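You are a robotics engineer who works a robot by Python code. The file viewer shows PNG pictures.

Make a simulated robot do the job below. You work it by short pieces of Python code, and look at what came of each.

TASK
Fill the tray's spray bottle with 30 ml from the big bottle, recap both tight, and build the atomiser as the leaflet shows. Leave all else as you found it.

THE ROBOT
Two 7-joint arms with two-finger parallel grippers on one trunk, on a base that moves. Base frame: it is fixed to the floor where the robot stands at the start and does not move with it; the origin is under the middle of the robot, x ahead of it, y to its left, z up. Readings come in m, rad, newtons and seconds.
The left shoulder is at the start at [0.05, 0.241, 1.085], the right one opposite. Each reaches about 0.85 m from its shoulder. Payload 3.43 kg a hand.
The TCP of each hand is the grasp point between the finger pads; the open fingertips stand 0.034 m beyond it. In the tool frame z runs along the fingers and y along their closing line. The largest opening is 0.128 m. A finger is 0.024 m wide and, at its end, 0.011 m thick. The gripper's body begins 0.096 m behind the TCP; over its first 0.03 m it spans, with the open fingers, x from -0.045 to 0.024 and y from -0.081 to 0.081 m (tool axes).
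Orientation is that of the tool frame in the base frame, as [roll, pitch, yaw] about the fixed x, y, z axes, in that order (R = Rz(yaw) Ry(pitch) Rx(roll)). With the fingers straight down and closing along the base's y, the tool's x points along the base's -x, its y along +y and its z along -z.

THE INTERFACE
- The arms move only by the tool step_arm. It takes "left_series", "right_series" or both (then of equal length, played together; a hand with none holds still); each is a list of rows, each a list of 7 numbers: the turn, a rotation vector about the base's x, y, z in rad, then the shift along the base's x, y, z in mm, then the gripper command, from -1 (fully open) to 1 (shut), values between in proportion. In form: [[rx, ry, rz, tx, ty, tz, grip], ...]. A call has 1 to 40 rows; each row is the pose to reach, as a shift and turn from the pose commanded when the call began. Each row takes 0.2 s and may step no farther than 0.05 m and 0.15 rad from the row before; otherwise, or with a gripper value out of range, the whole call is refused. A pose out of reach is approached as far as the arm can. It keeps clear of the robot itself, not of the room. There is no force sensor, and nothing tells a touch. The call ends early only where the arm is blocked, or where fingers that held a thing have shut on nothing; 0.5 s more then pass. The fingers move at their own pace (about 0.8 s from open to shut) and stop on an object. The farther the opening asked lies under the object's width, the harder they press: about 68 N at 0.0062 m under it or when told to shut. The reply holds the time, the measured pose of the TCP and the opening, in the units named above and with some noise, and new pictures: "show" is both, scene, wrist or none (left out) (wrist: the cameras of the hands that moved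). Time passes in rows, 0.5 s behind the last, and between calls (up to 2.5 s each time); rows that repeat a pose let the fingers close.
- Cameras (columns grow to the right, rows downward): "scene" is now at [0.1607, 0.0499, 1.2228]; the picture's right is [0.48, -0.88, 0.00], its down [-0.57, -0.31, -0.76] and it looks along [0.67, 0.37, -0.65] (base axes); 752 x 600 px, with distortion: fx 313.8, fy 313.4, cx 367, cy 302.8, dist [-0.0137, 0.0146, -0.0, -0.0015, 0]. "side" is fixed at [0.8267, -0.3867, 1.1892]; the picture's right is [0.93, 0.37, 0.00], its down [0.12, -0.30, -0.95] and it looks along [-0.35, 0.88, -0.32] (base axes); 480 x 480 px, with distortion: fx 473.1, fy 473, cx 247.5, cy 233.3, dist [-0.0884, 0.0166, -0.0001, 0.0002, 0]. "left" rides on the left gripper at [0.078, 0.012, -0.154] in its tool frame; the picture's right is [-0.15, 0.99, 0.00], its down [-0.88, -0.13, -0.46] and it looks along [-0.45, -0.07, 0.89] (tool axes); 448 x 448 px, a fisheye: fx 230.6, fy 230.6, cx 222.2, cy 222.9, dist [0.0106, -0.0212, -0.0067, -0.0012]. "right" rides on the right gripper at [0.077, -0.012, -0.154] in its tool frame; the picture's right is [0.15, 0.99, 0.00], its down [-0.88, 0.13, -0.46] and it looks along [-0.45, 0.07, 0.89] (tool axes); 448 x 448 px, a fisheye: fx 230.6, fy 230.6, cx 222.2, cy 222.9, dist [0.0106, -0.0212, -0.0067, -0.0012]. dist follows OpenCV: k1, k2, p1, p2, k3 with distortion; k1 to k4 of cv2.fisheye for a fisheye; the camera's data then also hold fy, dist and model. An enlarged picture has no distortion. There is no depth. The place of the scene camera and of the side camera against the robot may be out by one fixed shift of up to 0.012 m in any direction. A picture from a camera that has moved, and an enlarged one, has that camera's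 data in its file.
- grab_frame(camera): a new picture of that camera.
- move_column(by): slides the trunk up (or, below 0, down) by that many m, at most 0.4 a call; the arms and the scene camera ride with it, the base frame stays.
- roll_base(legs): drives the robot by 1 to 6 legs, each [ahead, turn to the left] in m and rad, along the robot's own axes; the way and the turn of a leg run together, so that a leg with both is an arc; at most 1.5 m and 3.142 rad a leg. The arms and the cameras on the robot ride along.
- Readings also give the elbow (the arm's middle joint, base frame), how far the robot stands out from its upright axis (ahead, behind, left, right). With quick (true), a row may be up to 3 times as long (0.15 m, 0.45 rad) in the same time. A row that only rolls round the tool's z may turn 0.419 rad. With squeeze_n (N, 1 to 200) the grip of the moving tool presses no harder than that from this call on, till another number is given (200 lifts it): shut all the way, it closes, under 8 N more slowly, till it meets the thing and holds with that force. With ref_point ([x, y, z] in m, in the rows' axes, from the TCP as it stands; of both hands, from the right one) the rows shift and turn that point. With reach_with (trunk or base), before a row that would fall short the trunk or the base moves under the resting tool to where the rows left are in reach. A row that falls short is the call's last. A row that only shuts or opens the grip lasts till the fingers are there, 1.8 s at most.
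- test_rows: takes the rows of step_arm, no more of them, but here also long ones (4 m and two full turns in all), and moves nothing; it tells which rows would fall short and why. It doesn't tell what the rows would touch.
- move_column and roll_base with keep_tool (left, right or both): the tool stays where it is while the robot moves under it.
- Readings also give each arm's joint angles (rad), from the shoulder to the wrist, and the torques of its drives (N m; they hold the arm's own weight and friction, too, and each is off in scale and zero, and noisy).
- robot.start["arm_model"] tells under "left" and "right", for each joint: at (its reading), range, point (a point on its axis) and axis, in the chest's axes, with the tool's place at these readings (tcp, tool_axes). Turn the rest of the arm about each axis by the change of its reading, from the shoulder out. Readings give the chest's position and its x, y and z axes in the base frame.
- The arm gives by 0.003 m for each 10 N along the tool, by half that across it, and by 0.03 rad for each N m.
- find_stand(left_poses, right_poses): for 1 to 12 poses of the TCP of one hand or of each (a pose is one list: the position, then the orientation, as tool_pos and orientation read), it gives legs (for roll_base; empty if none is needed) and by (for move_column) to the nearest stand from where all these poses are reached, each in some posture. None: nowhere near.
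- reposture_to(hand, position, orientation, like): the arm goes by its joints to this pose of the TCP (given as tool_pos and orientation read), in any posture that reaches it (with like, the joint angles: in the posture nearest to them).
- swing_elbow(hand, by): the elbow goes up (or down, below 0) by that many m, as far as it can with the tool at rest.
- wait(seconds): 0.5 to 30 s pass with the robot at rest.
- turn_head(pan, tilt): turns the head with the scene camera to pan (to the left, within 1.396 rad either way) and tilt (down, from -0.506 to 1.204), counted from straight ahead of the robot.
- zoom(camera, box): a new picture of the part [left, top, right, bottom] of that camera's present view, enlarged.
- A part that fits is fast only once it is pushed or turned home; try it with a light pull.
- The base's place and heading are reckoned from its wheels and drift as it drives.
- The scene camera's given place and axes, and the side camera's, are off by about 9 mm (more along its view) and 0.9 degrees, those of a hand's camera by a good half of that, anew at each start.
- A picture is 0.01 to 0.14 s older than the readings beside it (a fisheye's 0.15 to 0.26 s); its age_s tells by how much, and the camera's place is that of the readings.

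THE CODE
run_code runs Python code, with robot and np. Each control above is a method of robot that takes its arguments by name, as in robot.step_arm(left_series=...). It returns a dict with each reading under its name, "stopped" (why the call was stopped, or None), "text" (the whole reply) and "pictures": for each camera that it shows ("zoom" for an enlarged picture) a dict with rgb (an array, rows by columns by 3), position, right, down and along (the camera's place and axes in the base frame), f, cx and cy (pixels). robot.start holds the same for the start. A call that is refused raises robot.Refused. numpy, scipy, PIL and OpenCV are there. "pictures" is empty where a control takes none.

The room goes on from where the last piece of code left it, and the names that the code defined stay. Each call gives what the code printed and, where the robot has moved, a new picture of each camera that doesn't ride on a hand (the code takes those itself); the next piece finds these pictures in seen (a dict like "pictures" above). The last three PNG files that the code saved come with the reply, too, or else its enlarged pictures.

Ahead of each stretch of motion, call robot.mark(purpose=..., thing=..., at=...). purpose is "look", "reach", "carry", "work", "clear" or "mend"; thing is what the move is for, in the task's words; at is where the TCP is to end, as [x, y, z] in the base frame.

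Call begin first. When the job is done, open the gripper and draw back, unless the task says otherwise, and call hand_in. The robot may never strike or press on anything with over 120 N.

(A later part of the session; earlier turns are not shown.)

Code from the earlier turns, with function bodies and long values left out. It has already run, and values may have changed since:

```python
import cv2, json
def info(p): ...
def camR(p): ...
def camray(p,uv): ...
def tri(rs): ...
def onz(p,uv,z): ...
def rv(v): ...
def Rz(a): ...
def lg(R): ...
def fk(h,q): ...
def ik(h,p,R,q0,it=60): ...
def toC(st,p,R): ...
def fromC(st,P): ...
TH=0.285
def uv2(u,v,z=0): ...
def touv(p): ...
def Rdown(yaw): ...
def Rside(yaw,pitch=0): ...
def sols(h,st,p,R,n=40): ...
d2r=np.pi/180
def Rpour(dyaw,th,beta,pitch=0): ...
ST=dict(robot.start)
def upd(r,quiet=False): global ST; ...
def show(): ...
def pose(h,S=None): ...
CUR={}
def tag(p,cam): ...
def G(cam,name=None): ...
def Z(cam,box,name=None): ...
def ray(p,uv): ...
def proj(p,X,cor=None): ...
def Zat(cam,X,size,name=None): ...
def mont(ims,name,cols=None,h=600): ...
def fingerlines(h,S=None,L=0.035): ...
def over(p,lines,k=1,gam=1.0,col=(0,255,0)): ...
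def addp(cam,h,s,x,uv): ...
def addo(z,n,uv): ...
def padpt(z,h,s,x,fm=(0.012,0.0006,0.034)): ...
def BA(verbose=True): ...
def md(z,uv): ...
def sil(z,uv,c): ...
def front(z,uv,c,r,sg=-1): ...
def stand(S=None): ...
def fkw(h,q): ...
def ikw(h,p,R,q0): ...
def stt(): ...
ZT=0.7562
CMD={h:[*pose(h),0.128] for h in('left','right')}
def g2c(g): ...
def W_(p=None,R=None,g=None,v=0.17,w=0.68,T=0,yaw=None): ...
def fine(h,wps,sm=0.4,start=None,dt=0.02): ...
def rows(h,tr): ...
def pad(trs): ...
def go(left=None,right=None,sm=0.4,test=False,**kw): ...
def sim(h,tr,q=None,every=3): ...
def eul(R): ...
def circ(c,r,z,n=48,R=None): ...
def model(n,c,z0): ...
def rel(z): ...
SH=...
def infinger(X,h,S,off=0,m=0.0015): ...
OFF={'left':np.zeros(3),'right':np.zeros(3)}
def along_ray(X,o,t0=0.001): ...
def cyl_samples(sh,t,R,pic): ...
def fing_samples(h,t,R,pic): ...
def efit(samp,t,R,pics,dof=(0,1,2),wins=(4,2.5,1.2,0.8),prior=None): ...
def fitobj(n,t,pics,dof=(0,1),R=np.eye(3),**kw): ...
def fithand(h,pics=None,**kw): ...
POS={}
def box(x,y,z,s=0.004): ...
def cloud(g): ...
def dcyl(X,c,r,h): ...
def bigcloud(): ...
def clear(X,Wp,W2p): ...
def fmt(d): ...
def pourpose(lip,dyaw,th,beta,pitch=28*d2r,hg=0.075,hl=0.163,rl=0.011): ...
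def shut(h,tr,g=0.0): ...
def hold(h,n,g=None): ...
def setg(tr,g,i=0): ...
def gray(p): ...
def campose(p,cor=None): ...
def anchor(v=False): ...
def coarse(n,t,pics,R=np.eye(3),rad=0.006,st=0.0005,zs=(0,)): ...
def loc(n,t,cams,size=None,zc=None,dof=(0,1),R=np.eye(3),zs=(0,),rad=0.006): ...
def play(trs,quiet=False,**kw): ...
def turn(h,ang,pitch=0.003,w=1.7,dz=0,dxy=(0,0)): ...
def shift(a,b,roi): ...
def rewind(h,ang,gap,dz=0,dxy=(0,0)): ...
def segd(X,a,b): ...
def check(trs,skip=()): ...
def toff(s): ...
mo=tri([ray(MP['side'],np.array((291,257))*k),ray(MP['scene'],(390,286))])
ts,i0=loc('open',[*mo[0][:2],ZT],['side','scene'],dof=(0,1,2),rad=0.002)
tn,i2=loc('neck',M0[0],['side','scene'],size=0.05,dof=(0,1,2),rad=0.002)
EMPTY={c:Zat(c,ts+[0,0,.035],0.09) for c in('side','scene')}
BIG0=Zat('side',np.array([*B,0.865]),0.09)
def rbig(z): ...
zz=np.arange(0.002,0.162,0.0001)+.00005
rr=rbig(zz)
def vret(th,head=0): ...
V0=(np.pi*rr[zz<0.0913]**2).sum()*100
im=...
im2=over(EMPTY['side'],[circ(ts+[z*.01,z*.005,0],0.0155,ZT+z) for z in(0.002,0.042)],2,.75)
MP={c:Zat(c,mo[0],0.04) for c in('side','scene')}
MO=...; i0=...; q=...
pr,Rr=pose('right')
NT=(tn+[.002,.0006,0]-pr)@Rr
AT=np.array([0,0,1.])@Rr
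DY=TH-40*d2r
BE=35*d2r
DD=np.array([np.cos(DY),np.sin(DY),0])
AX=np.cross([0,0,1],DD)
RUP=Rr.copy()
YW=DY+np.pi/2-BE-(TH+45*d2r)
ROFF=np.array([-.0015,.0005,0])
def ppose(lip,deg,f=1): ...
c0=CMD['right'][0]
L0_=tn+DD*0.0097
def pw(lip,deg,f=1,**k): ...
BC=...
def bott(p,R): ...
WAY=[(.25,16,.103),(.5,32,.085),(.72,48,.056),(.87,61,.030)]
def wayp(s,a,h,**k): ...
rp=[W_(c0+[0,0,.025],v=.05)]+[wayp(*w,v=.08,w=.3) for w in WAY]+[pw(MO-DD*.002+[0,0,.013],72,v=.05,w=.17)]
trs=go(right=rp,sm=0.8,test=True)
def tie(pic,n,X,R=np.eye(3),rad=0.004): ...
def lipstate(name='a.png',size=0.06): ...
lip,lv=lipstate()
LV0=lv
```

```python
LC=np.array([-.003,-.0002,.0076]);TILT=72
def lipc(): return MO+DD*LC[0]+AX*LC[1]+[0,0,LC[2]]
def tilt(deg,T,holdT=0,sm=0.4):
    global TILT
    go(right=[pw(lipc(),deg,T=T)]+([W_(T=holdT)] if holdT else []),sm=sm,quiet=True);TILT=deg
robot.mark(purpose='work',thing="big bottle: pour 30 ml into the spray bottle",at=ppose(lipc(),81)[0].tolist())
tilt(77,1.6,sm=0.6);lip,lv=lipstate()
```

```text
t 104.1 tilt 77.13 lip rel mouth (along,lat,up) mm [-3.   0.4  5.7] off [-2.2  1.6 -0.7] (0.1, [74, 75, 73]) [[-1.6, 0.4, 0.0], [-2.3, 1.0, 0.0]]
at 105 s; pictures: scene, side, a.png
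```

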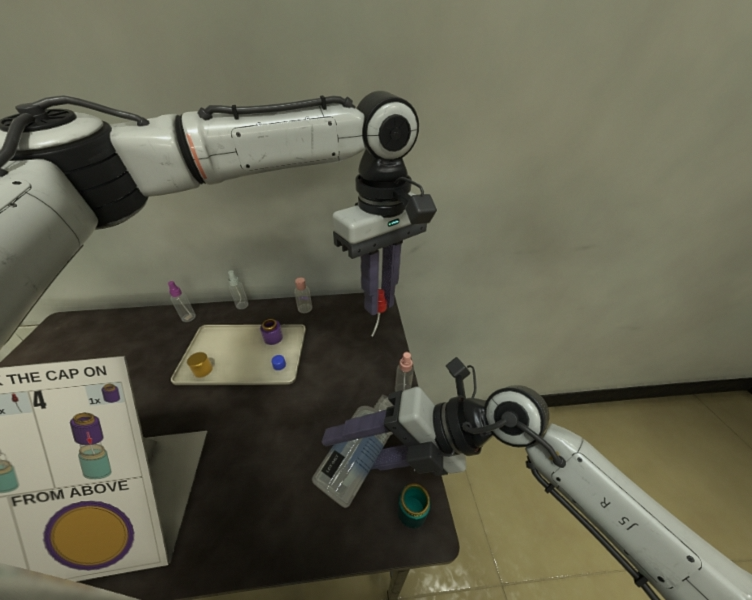

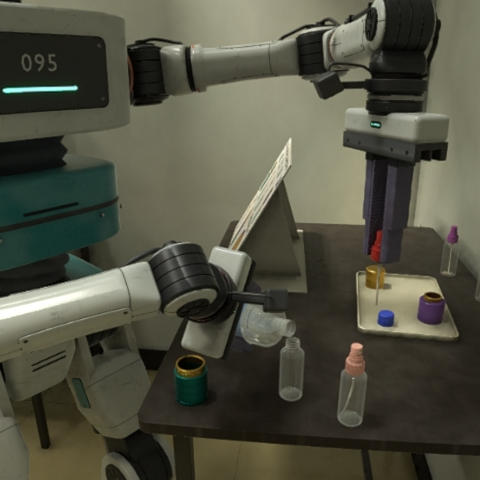

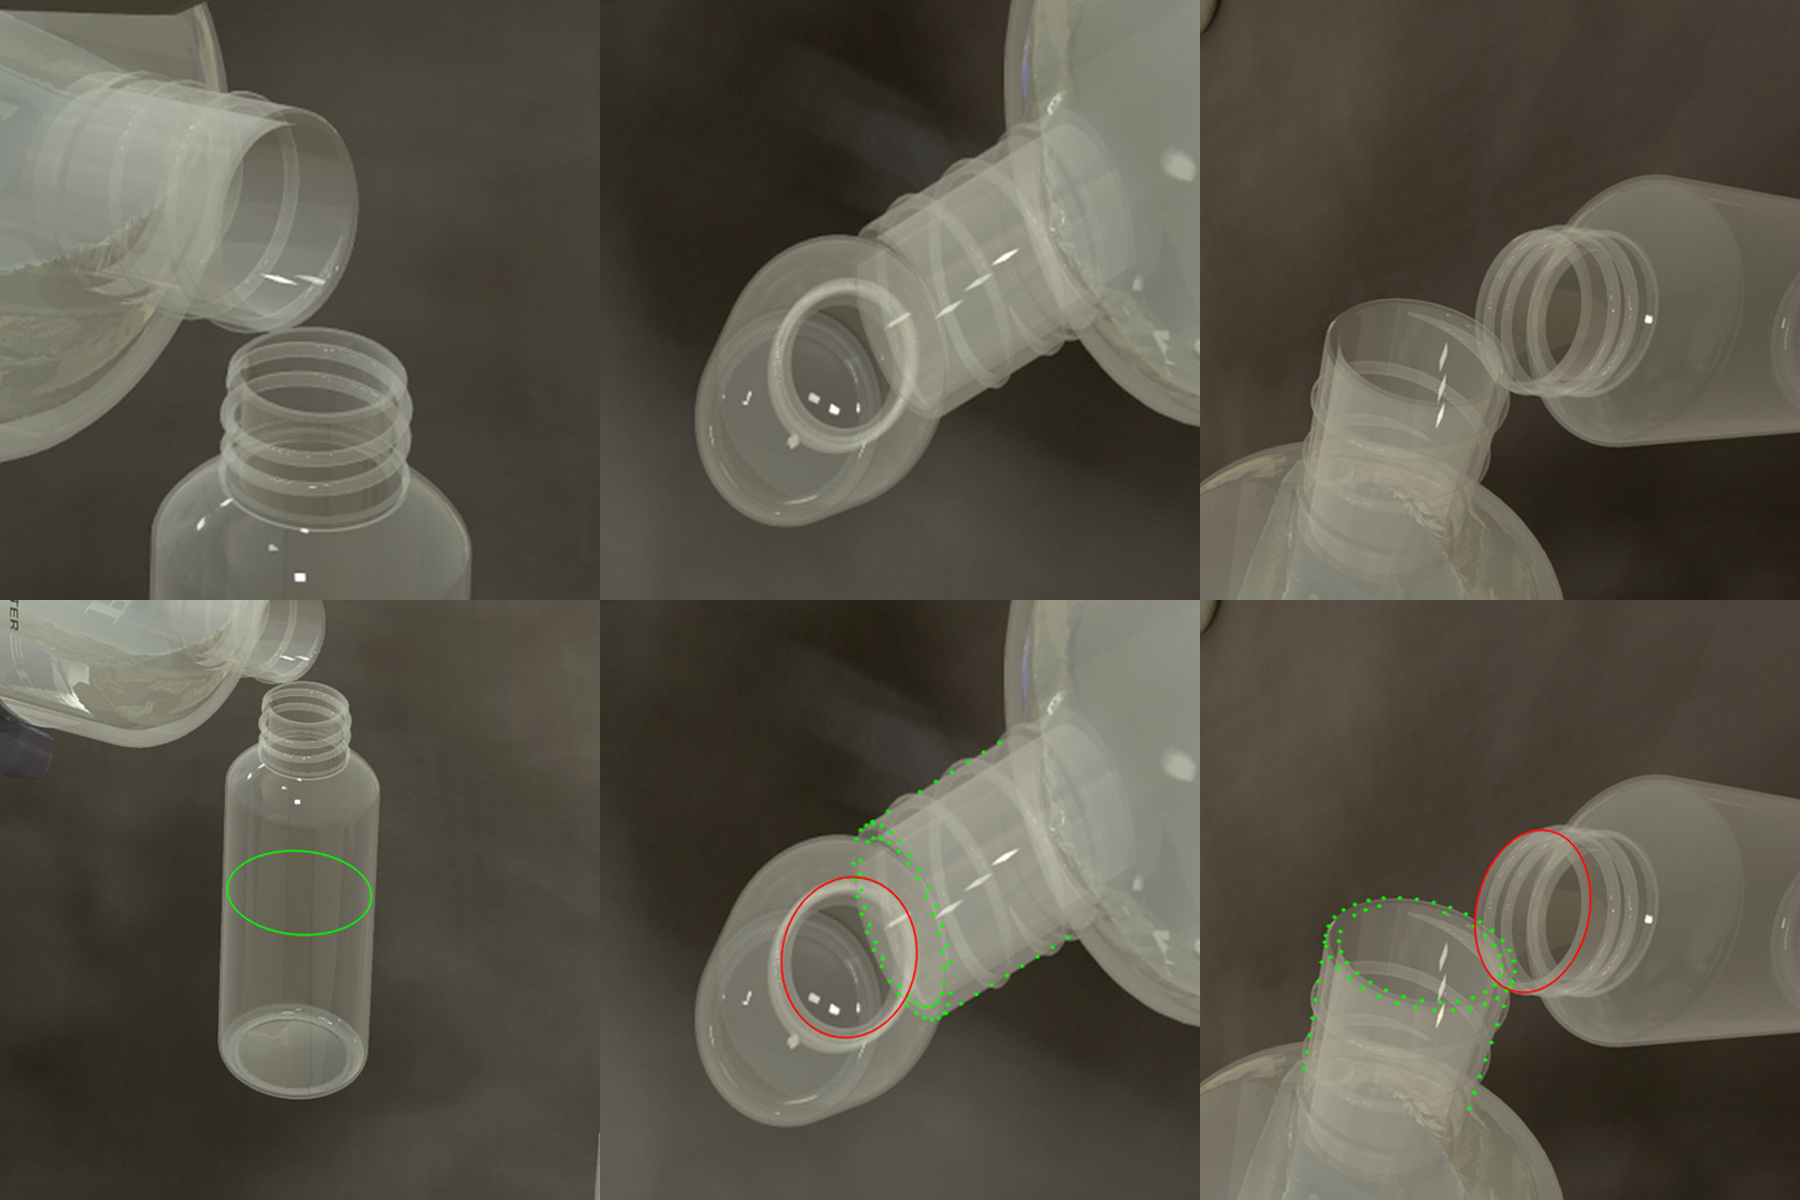

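```python
LC[1]-=.0003
tilt(79,1.4);lip,lv=lipstate()
```

```text
t 106.6 tilt 79.07 lip rel mouth (along,lat,up) mm [-4.3 -0.2  6.7] off [-2.1  0.2 -1.8] (0.14, [72, 79, 76]) [[-1.4, 0.4, 0.0], [-2.2, -1.2, 0.0]]
at 107 s; pictures: scene, side, a.png
```

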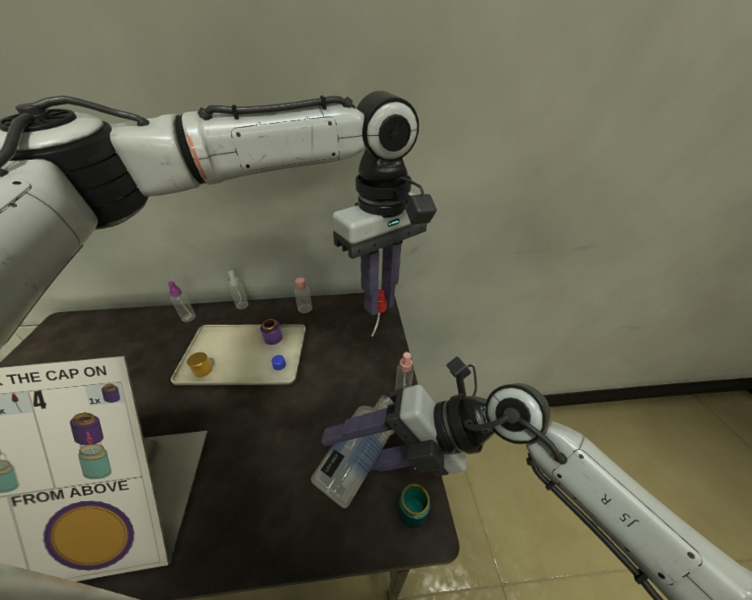

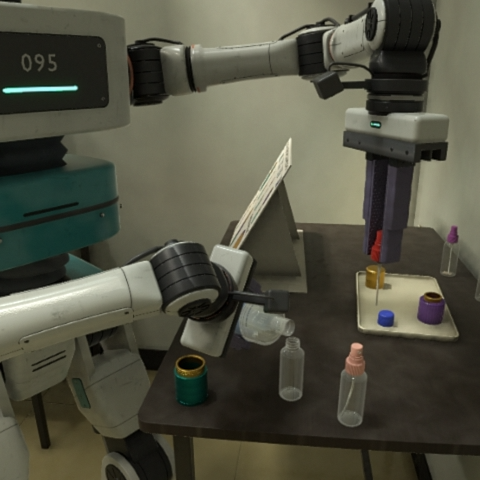

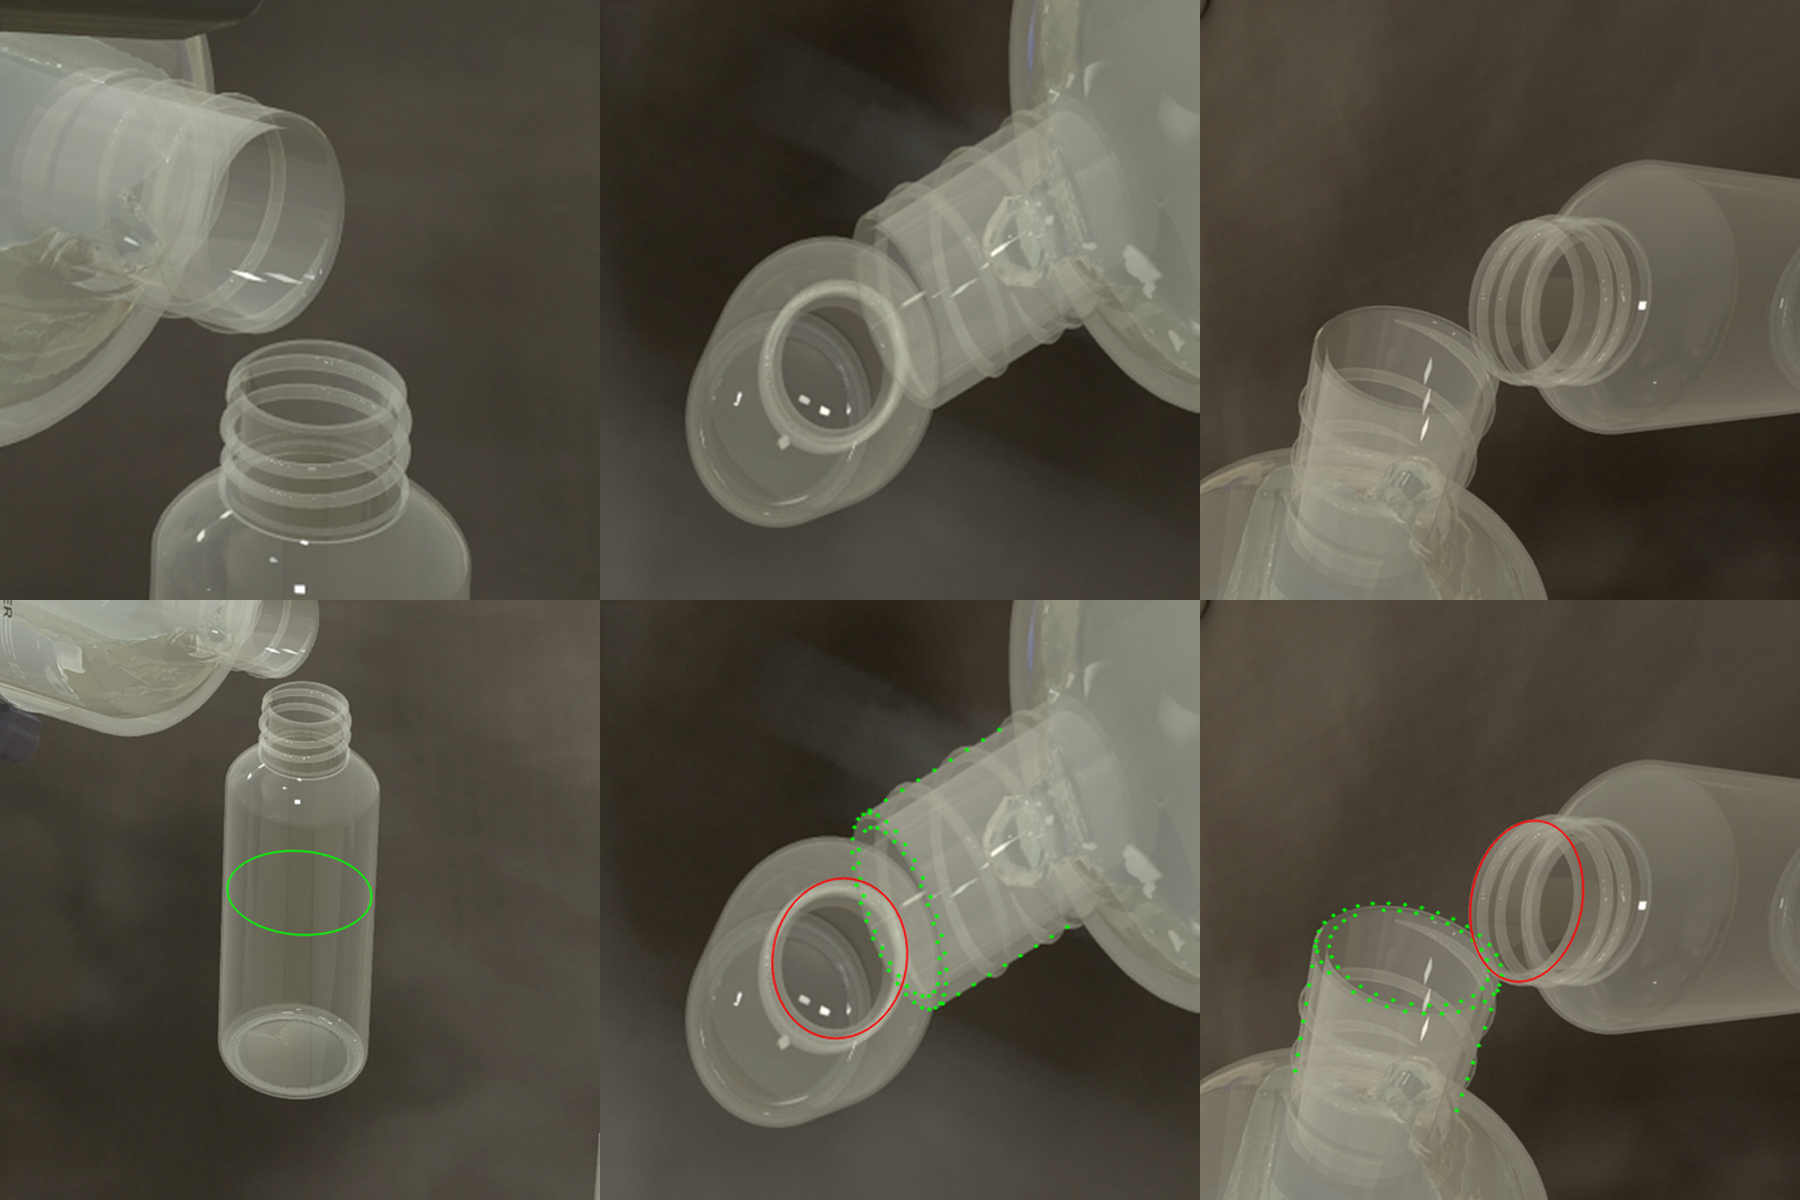

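```python
LC+=[.0009,0,-.0007]
tilt(80.7,1.4);lip,lv=lipstate()
```

```text
t 109.0 tilt 80.92 lip rel mouth (along,lat,up) mm [-2.7 -0.   5.5] off [-1.2  1.7 -1.5] (0.12, [74, 77, 76]) [[-1.5, 0.4, 0.0], [-1.3, 0.3, 0.0]]
at 110 s; pictures: scene, side, a.png
```

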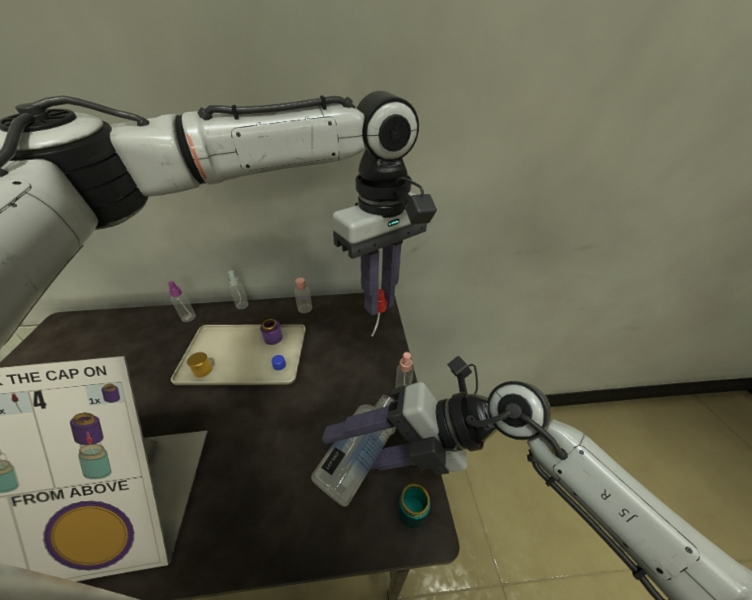

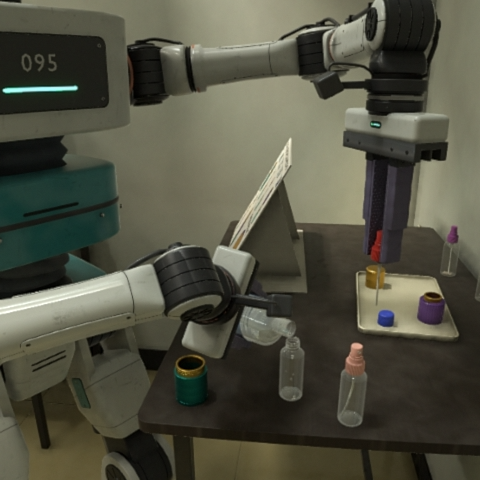

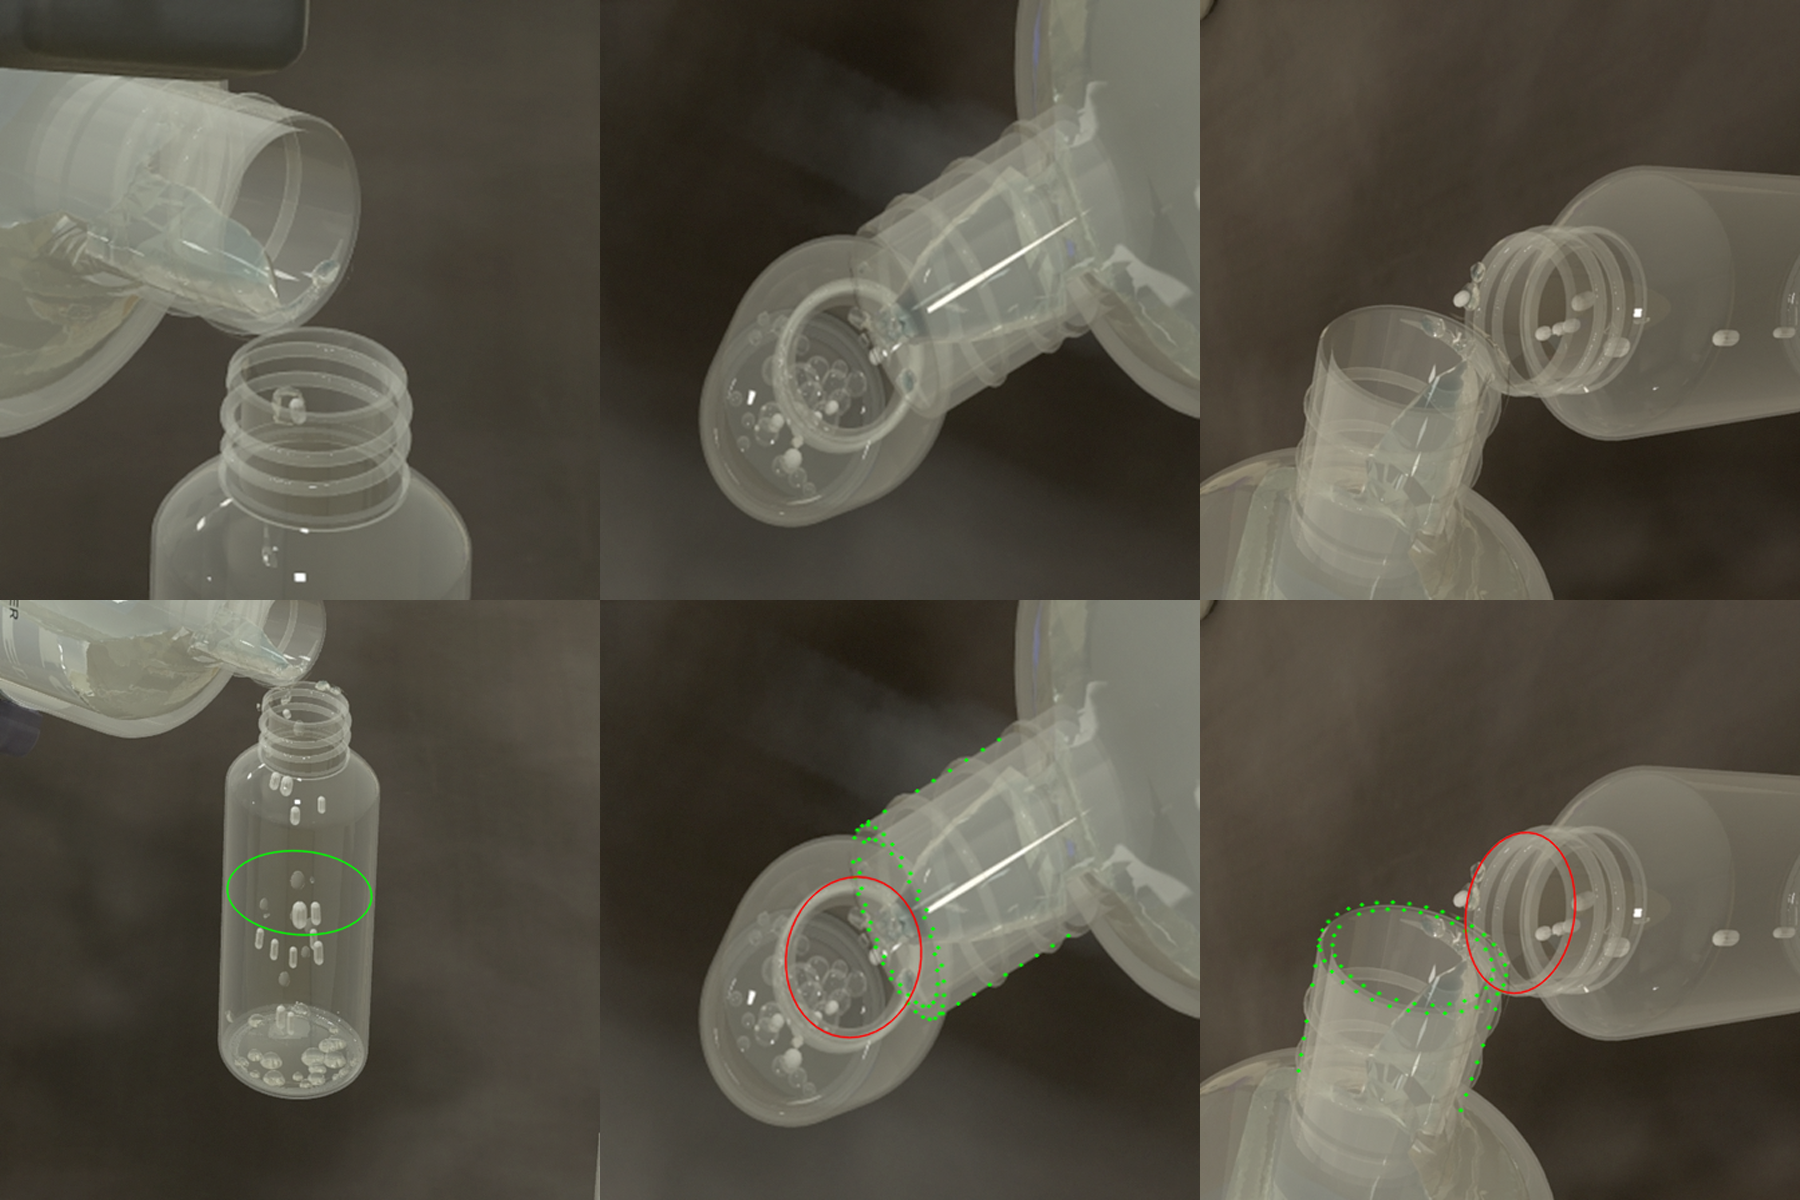

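```python
def boxat(cam,X,size):
    g=CUR[cam];H,W=g['rgb'].shape[:2];c=proj(g,X)[0];o,R=campose(g)
    dist=np.linalg.norm(X-o) if cam in('left','right') else (X-o)@R[:,2]
    h=max(size/dist*g['f'],24)/2;w=h*W/H;return [c[0]-w,c[1]-h,c[0]+w,c[1]+h]
BX=[('side',boxat('side',POS['open']+[0,0,.03],0.095)),('side',boxat('side',MO,0.06)),('right',boxat('right',MO-[0,0,.015],0.09))]
def quick():
    ps=[Z(c,b) for c,b in BX];im=over(ps[0],[],2,.75)
    o=campose(ps[0])[0];f=np.r_[(o-POS['open'])[:2],0];f/=np.linalg.norm(f)
    for ml in range(5,41,5):
        uv=proj(ps[0],np.r_[POS['open'][:2],ZT+.002+ml*1e-6/(np.pi*.0155**2)]+f*.0155)[0]*2
        cv2.line(im,(int(uv[0])-8,int(uv[1])),(int(uv[0])+8,int(uv[1])),(0,255,0),1);cv2.putText(im,str(ml),(int(uv[0])+190,int(uv[1])+5),0,0.6,(0,255,0),1)
    mont([im,np.vstack([cv2.resize(over(p,[],1,.75),(480,480)) for p in ps[1:]])],'a.png',2,960)
    p,R=pose('right');print('t',ST['time'],'tilt',np.degrees(np.arccos((R@AT)[2])).round(2));return ps
LC+=[.0015,0,0]
tilt(80.9,0.6);ps=quick()
```

```text
t 113.9 tilt 80.92
at 114 s; pictures: scene, side, a.png
```

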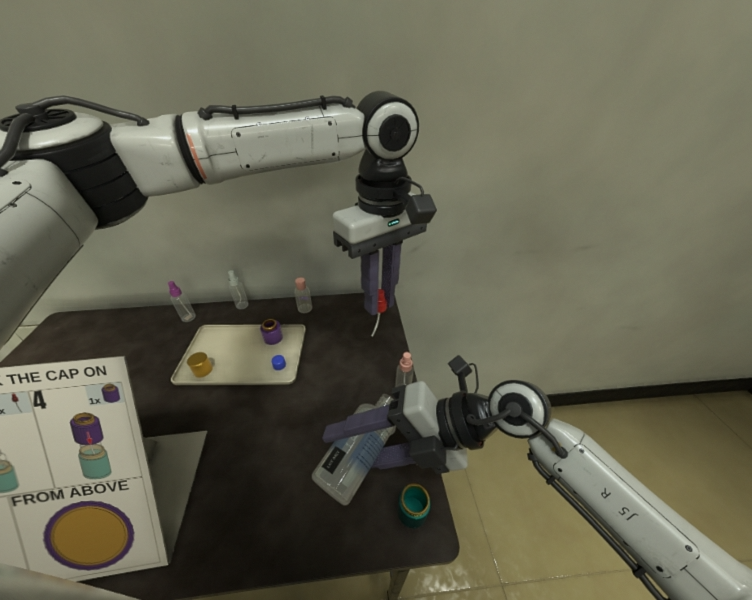

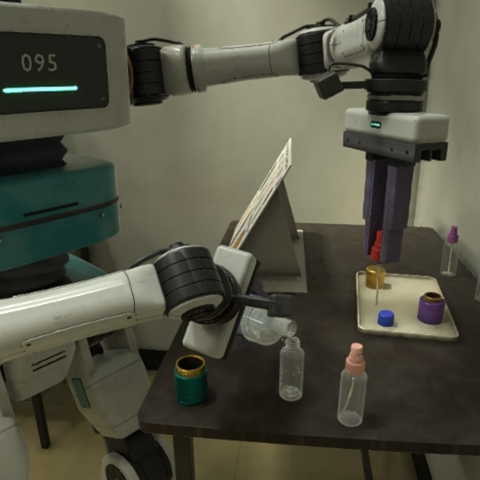

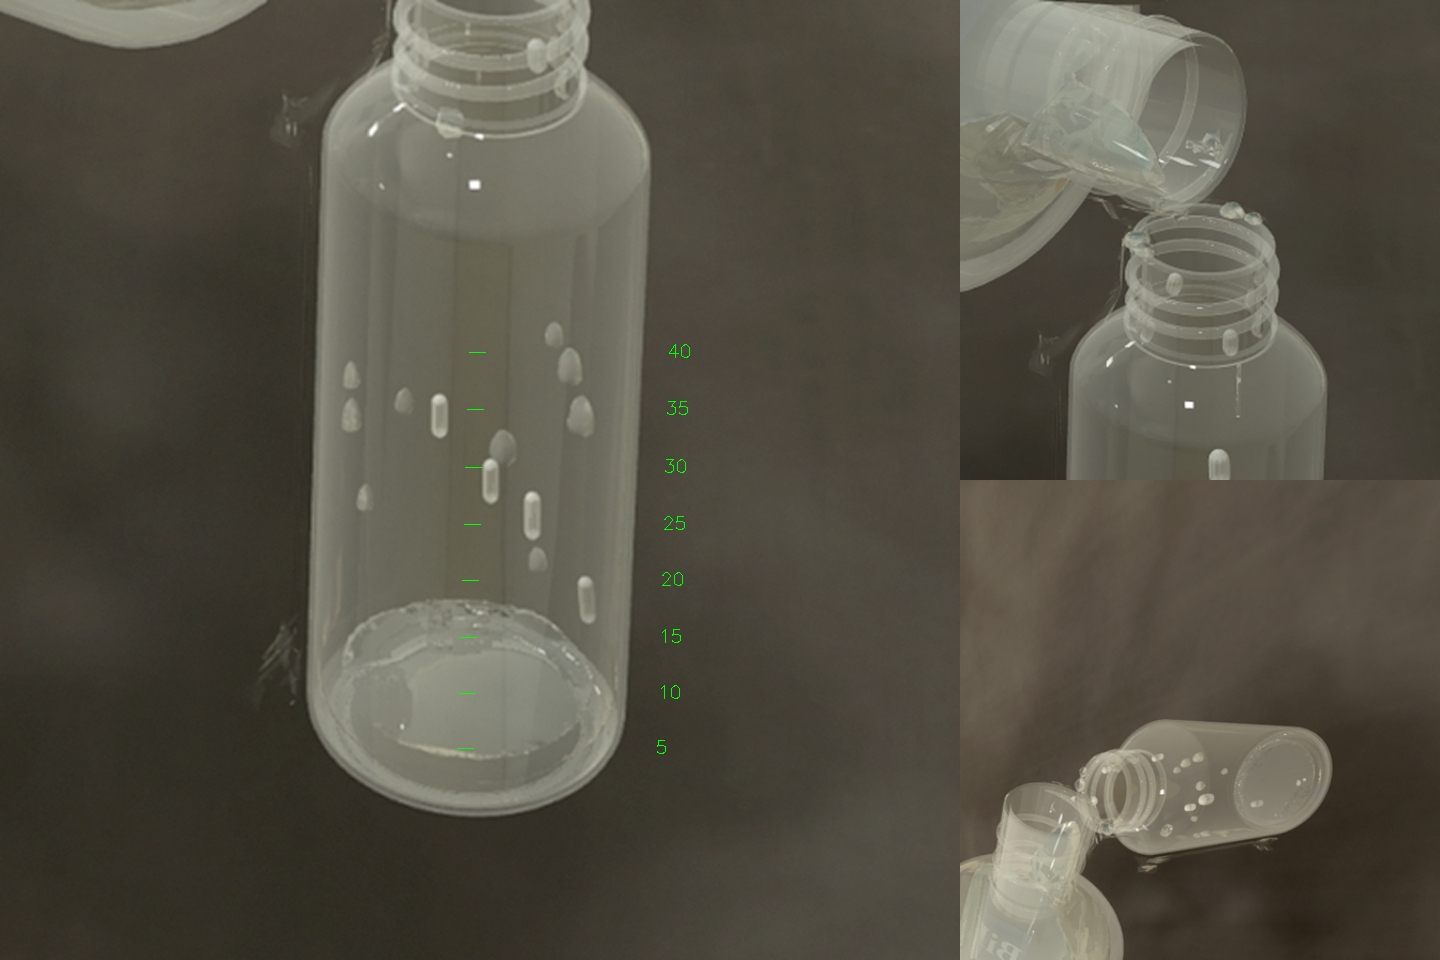

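```python
a=Z('side',boxat('side',MO,0.045));b=Z('side',boxat('side',POS['open']-DD*.015,0.08));c=Z('right',boxat('right',MO-[0,0,.02],0.05));d=Z('left',boxat('left',MO,0.06))
mont([over(x,[],1,.65) for x in(a,b,c,d)],'a.png',2,800)
```

```text
at 117 s; pictures: a.png
```

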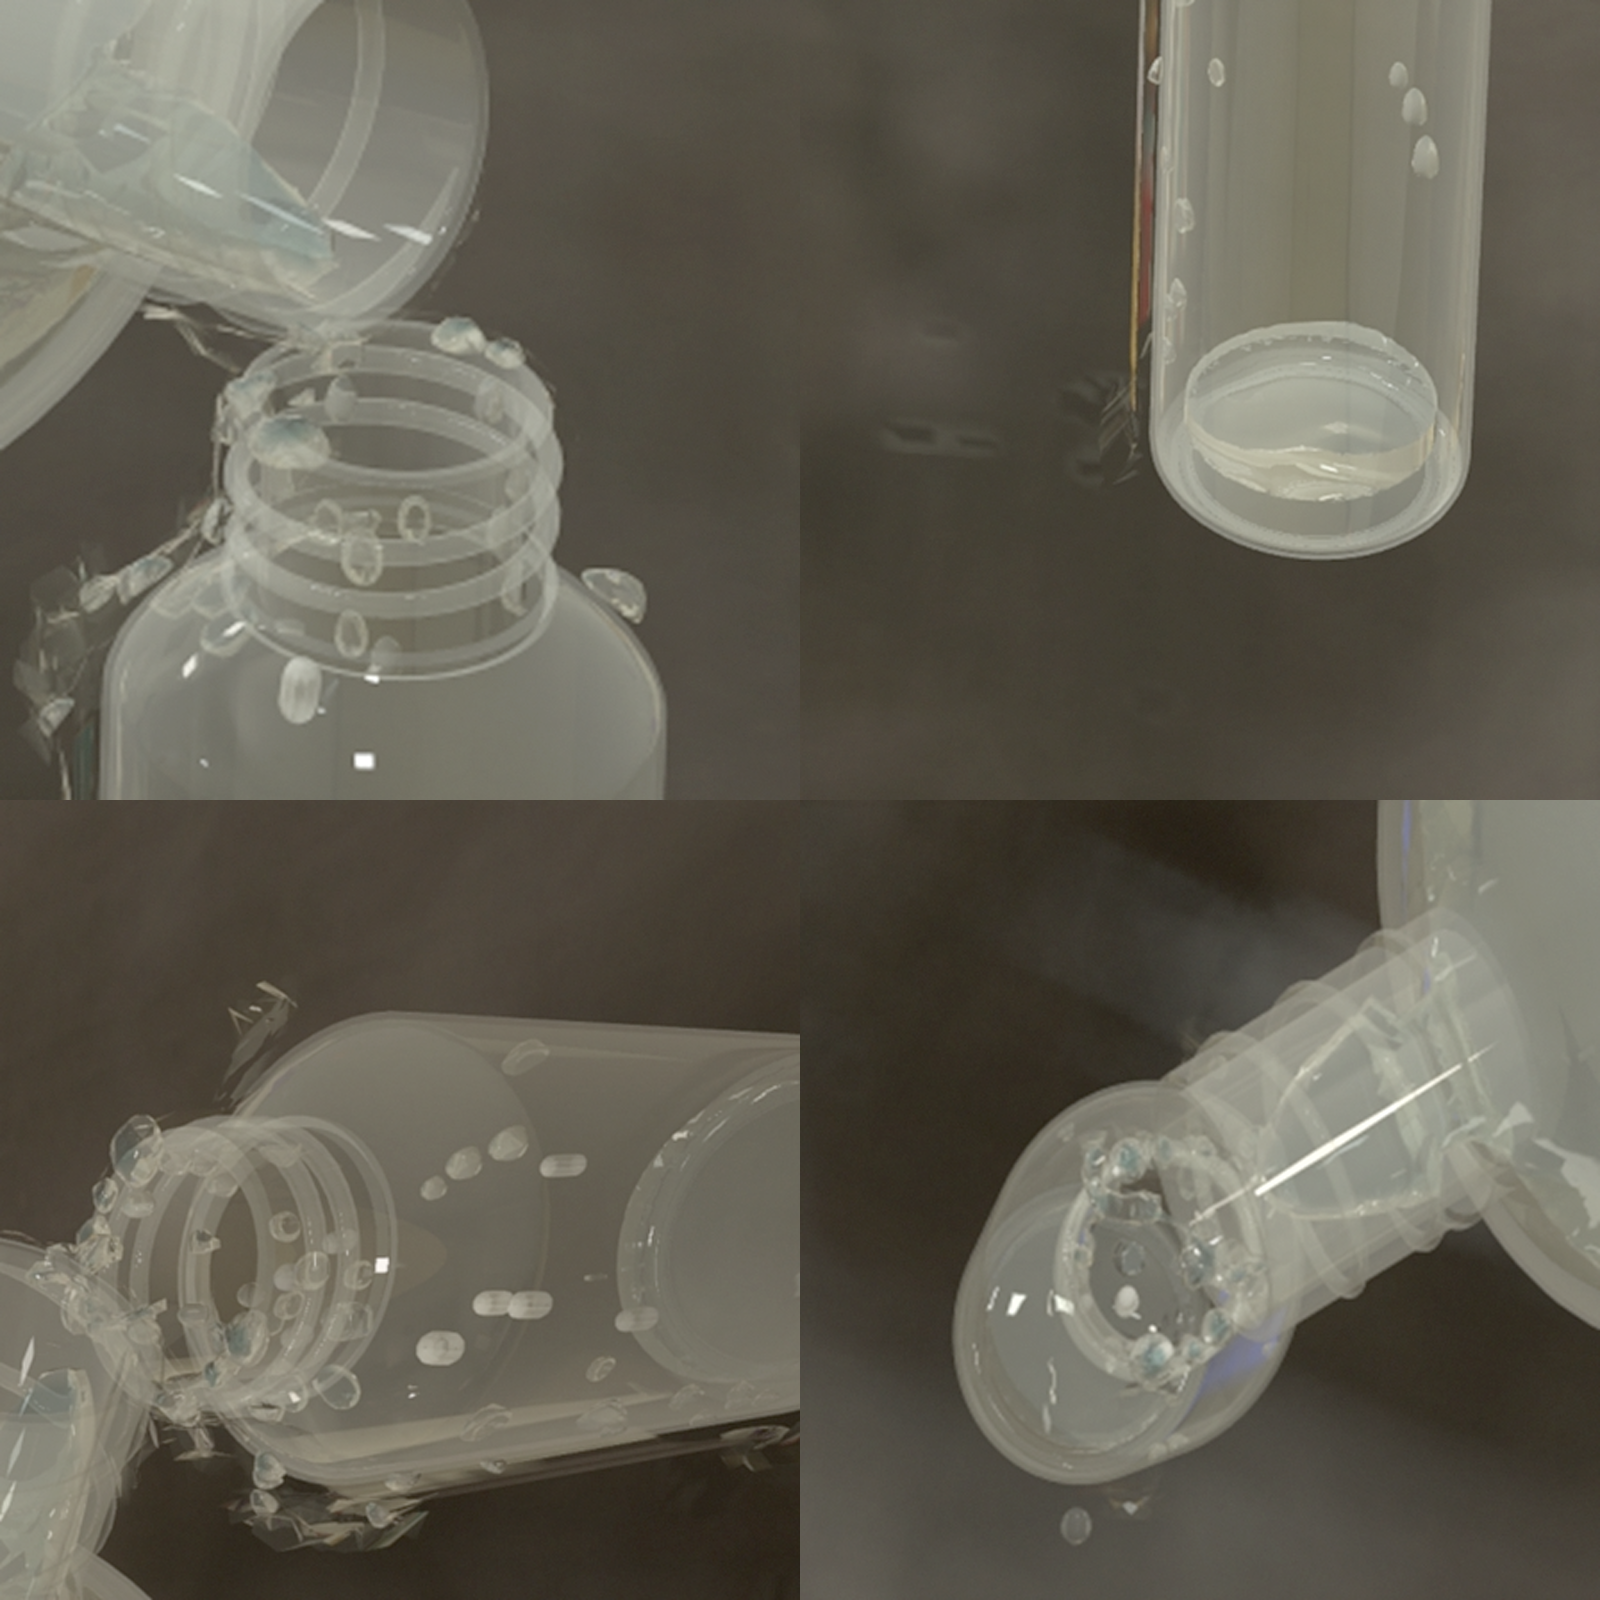

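```python
lv=Z('side',boxat('side',POS['open']+[0,0,.04],0.125));a=Z('side',boxat('side',MO,0.045))
b=Z('side',boxat('side',POS['open']-DD*.015,0.12));d=Z('left',boxat('left',POS['open'],0.14));c=Z('right',boxat('right',POS['open']+[0,0,.02],0.13))
df=np.clip(128+4*(lv['rgb'].astype(int)-LV0['rgb']),0,255).astype(np.uint8)
mont([over(lv,[],1,.65),df]+[over(x,[],1,.65) for x in(a,b,c,d)],'a.png',3,660)
```

```text
at 121 s; pictures: a.png
```

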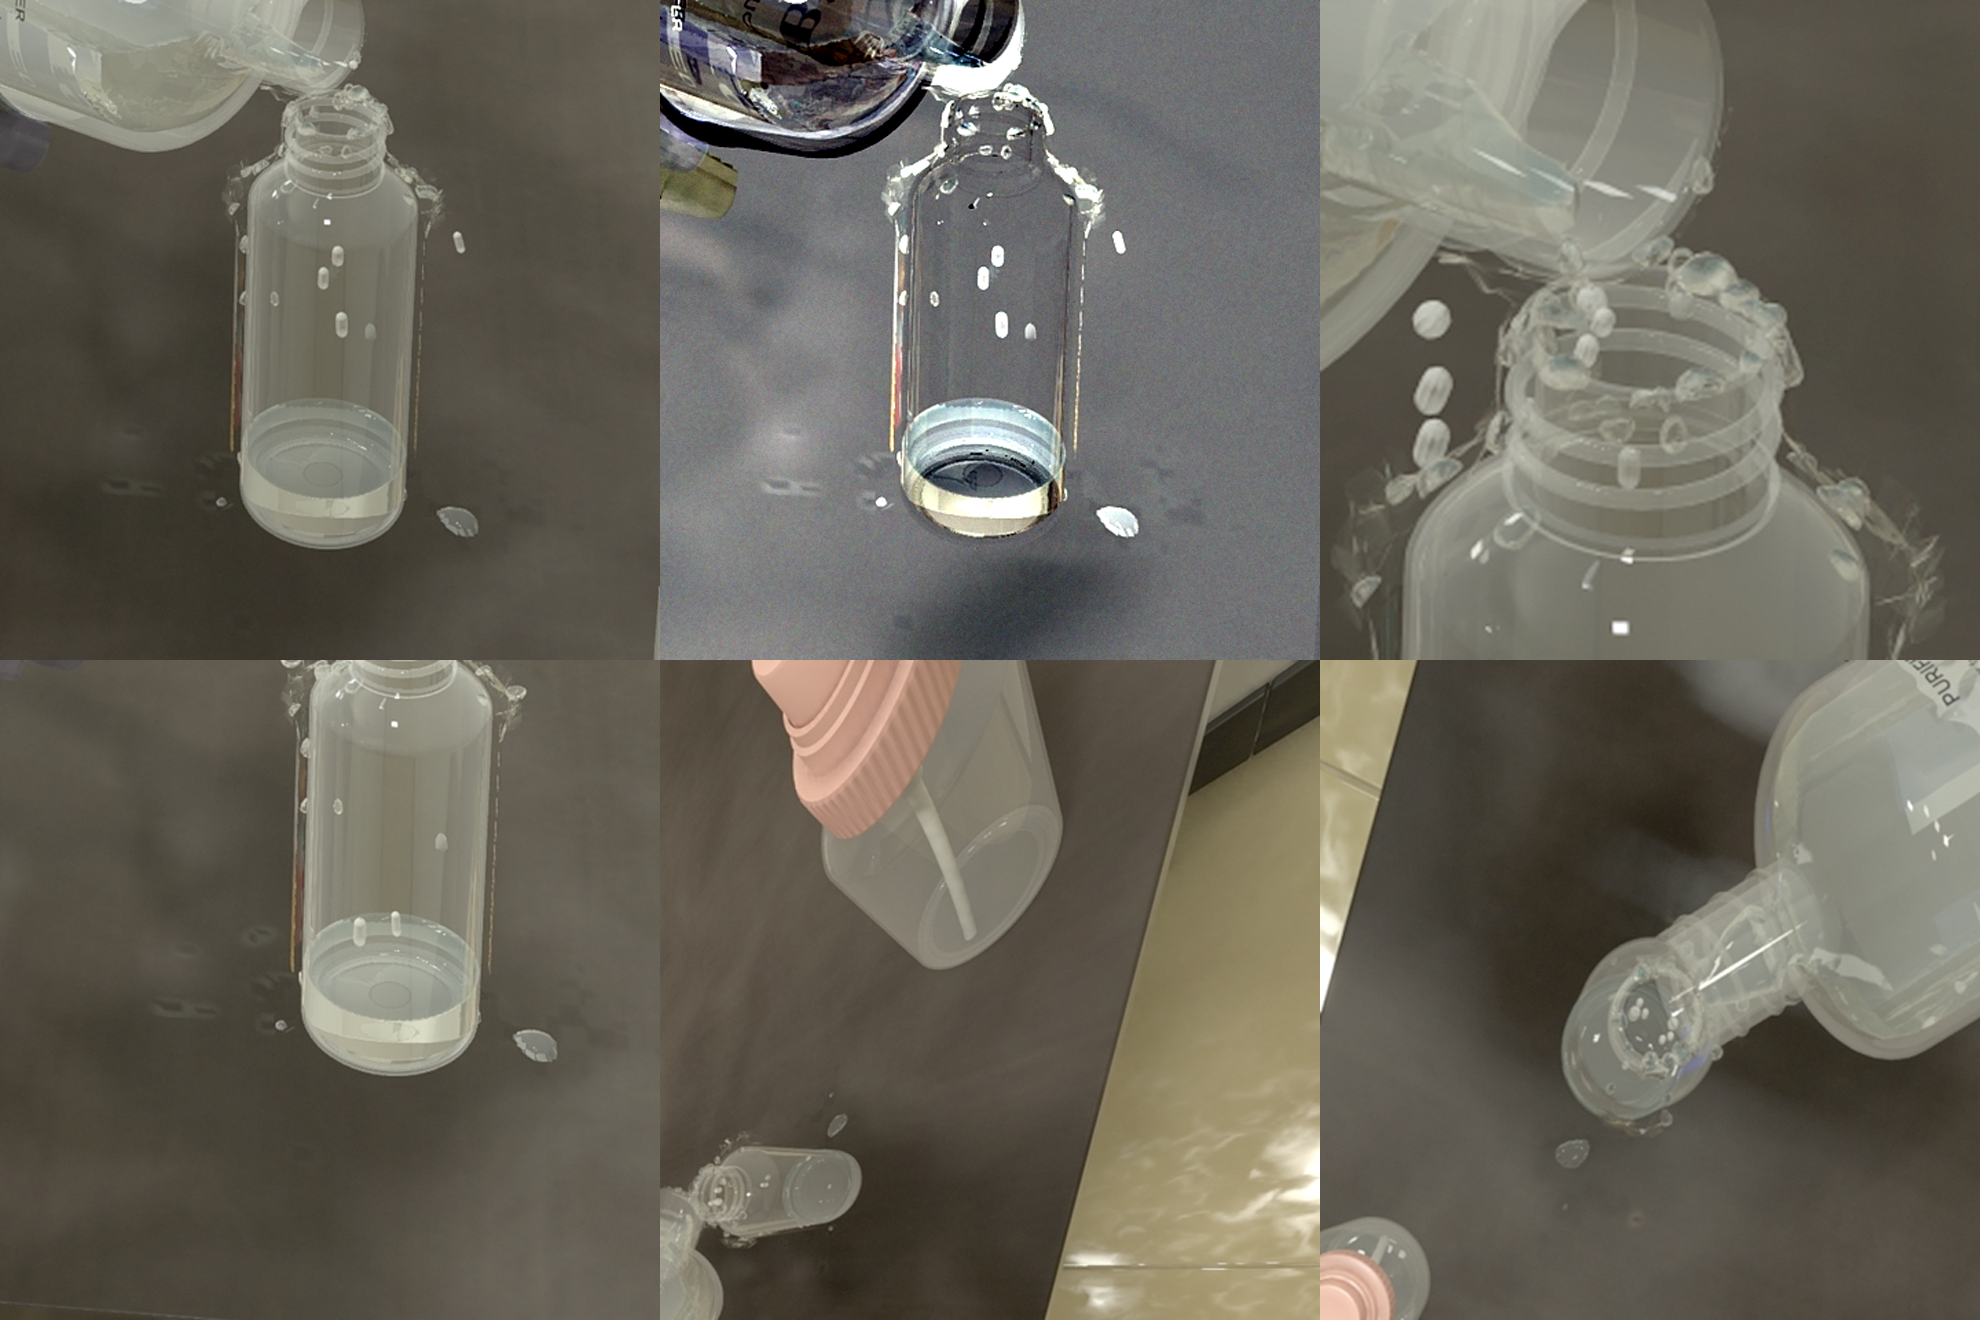

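```python
LC+=[-.0015,0,-.0011]
LVB=boxat('side',POS['open']+[0,0,.04],0.125);MB=boxat('side',MO,0.045)
def marks(p,k=2):
    im=over(p,[],k,.7);o=campose(p)[0];f=np.r_[(o-POS['open'])[:2],0];f/=np.linalg.norm(f)
    for ml in range(5,41,5):
        uv=proj(p,np.r_[POS['open'][:2],ZT+.002+ml*1e-6/(np.pi*.0155**2)]+f*.0155)[0]*k
        cv2.line(im,(int(uv[0])-6,int(uv[1])),(int(uv[0])+6,int(uv[1])),(0,255,0),1);cv2.putText(im,str(ml),(int(uv[0])+150,int(uv[1])+5),0,0.6,(0,255,0),1)
    return im[:,120*k:360*k]
tilt(82.0,0.6);p1=Z('side',LVB);print(ST['time'],np.degrees(np.arccos((pose('right')[1]@AT)[2])))
tilt(82.55,0.8);p2=Z('side',LVB);print(ST['time'],np.degrees(np.arccos((pose('right')[1]@AT)[2])))
a=Z('side',MB);d=Z('left',boxat('left',MO,0.06))
mont([marks(p1),marks(p2),np.vstack([cv2.resize(over(p,[],1,.7),(480,480)) for p in(a,d)])],'a.png',3,960)
```

```text
124.3 81.92656727590722
126.0 82.45896289157193
at 126 s; pictures: scene, side, a.png
```

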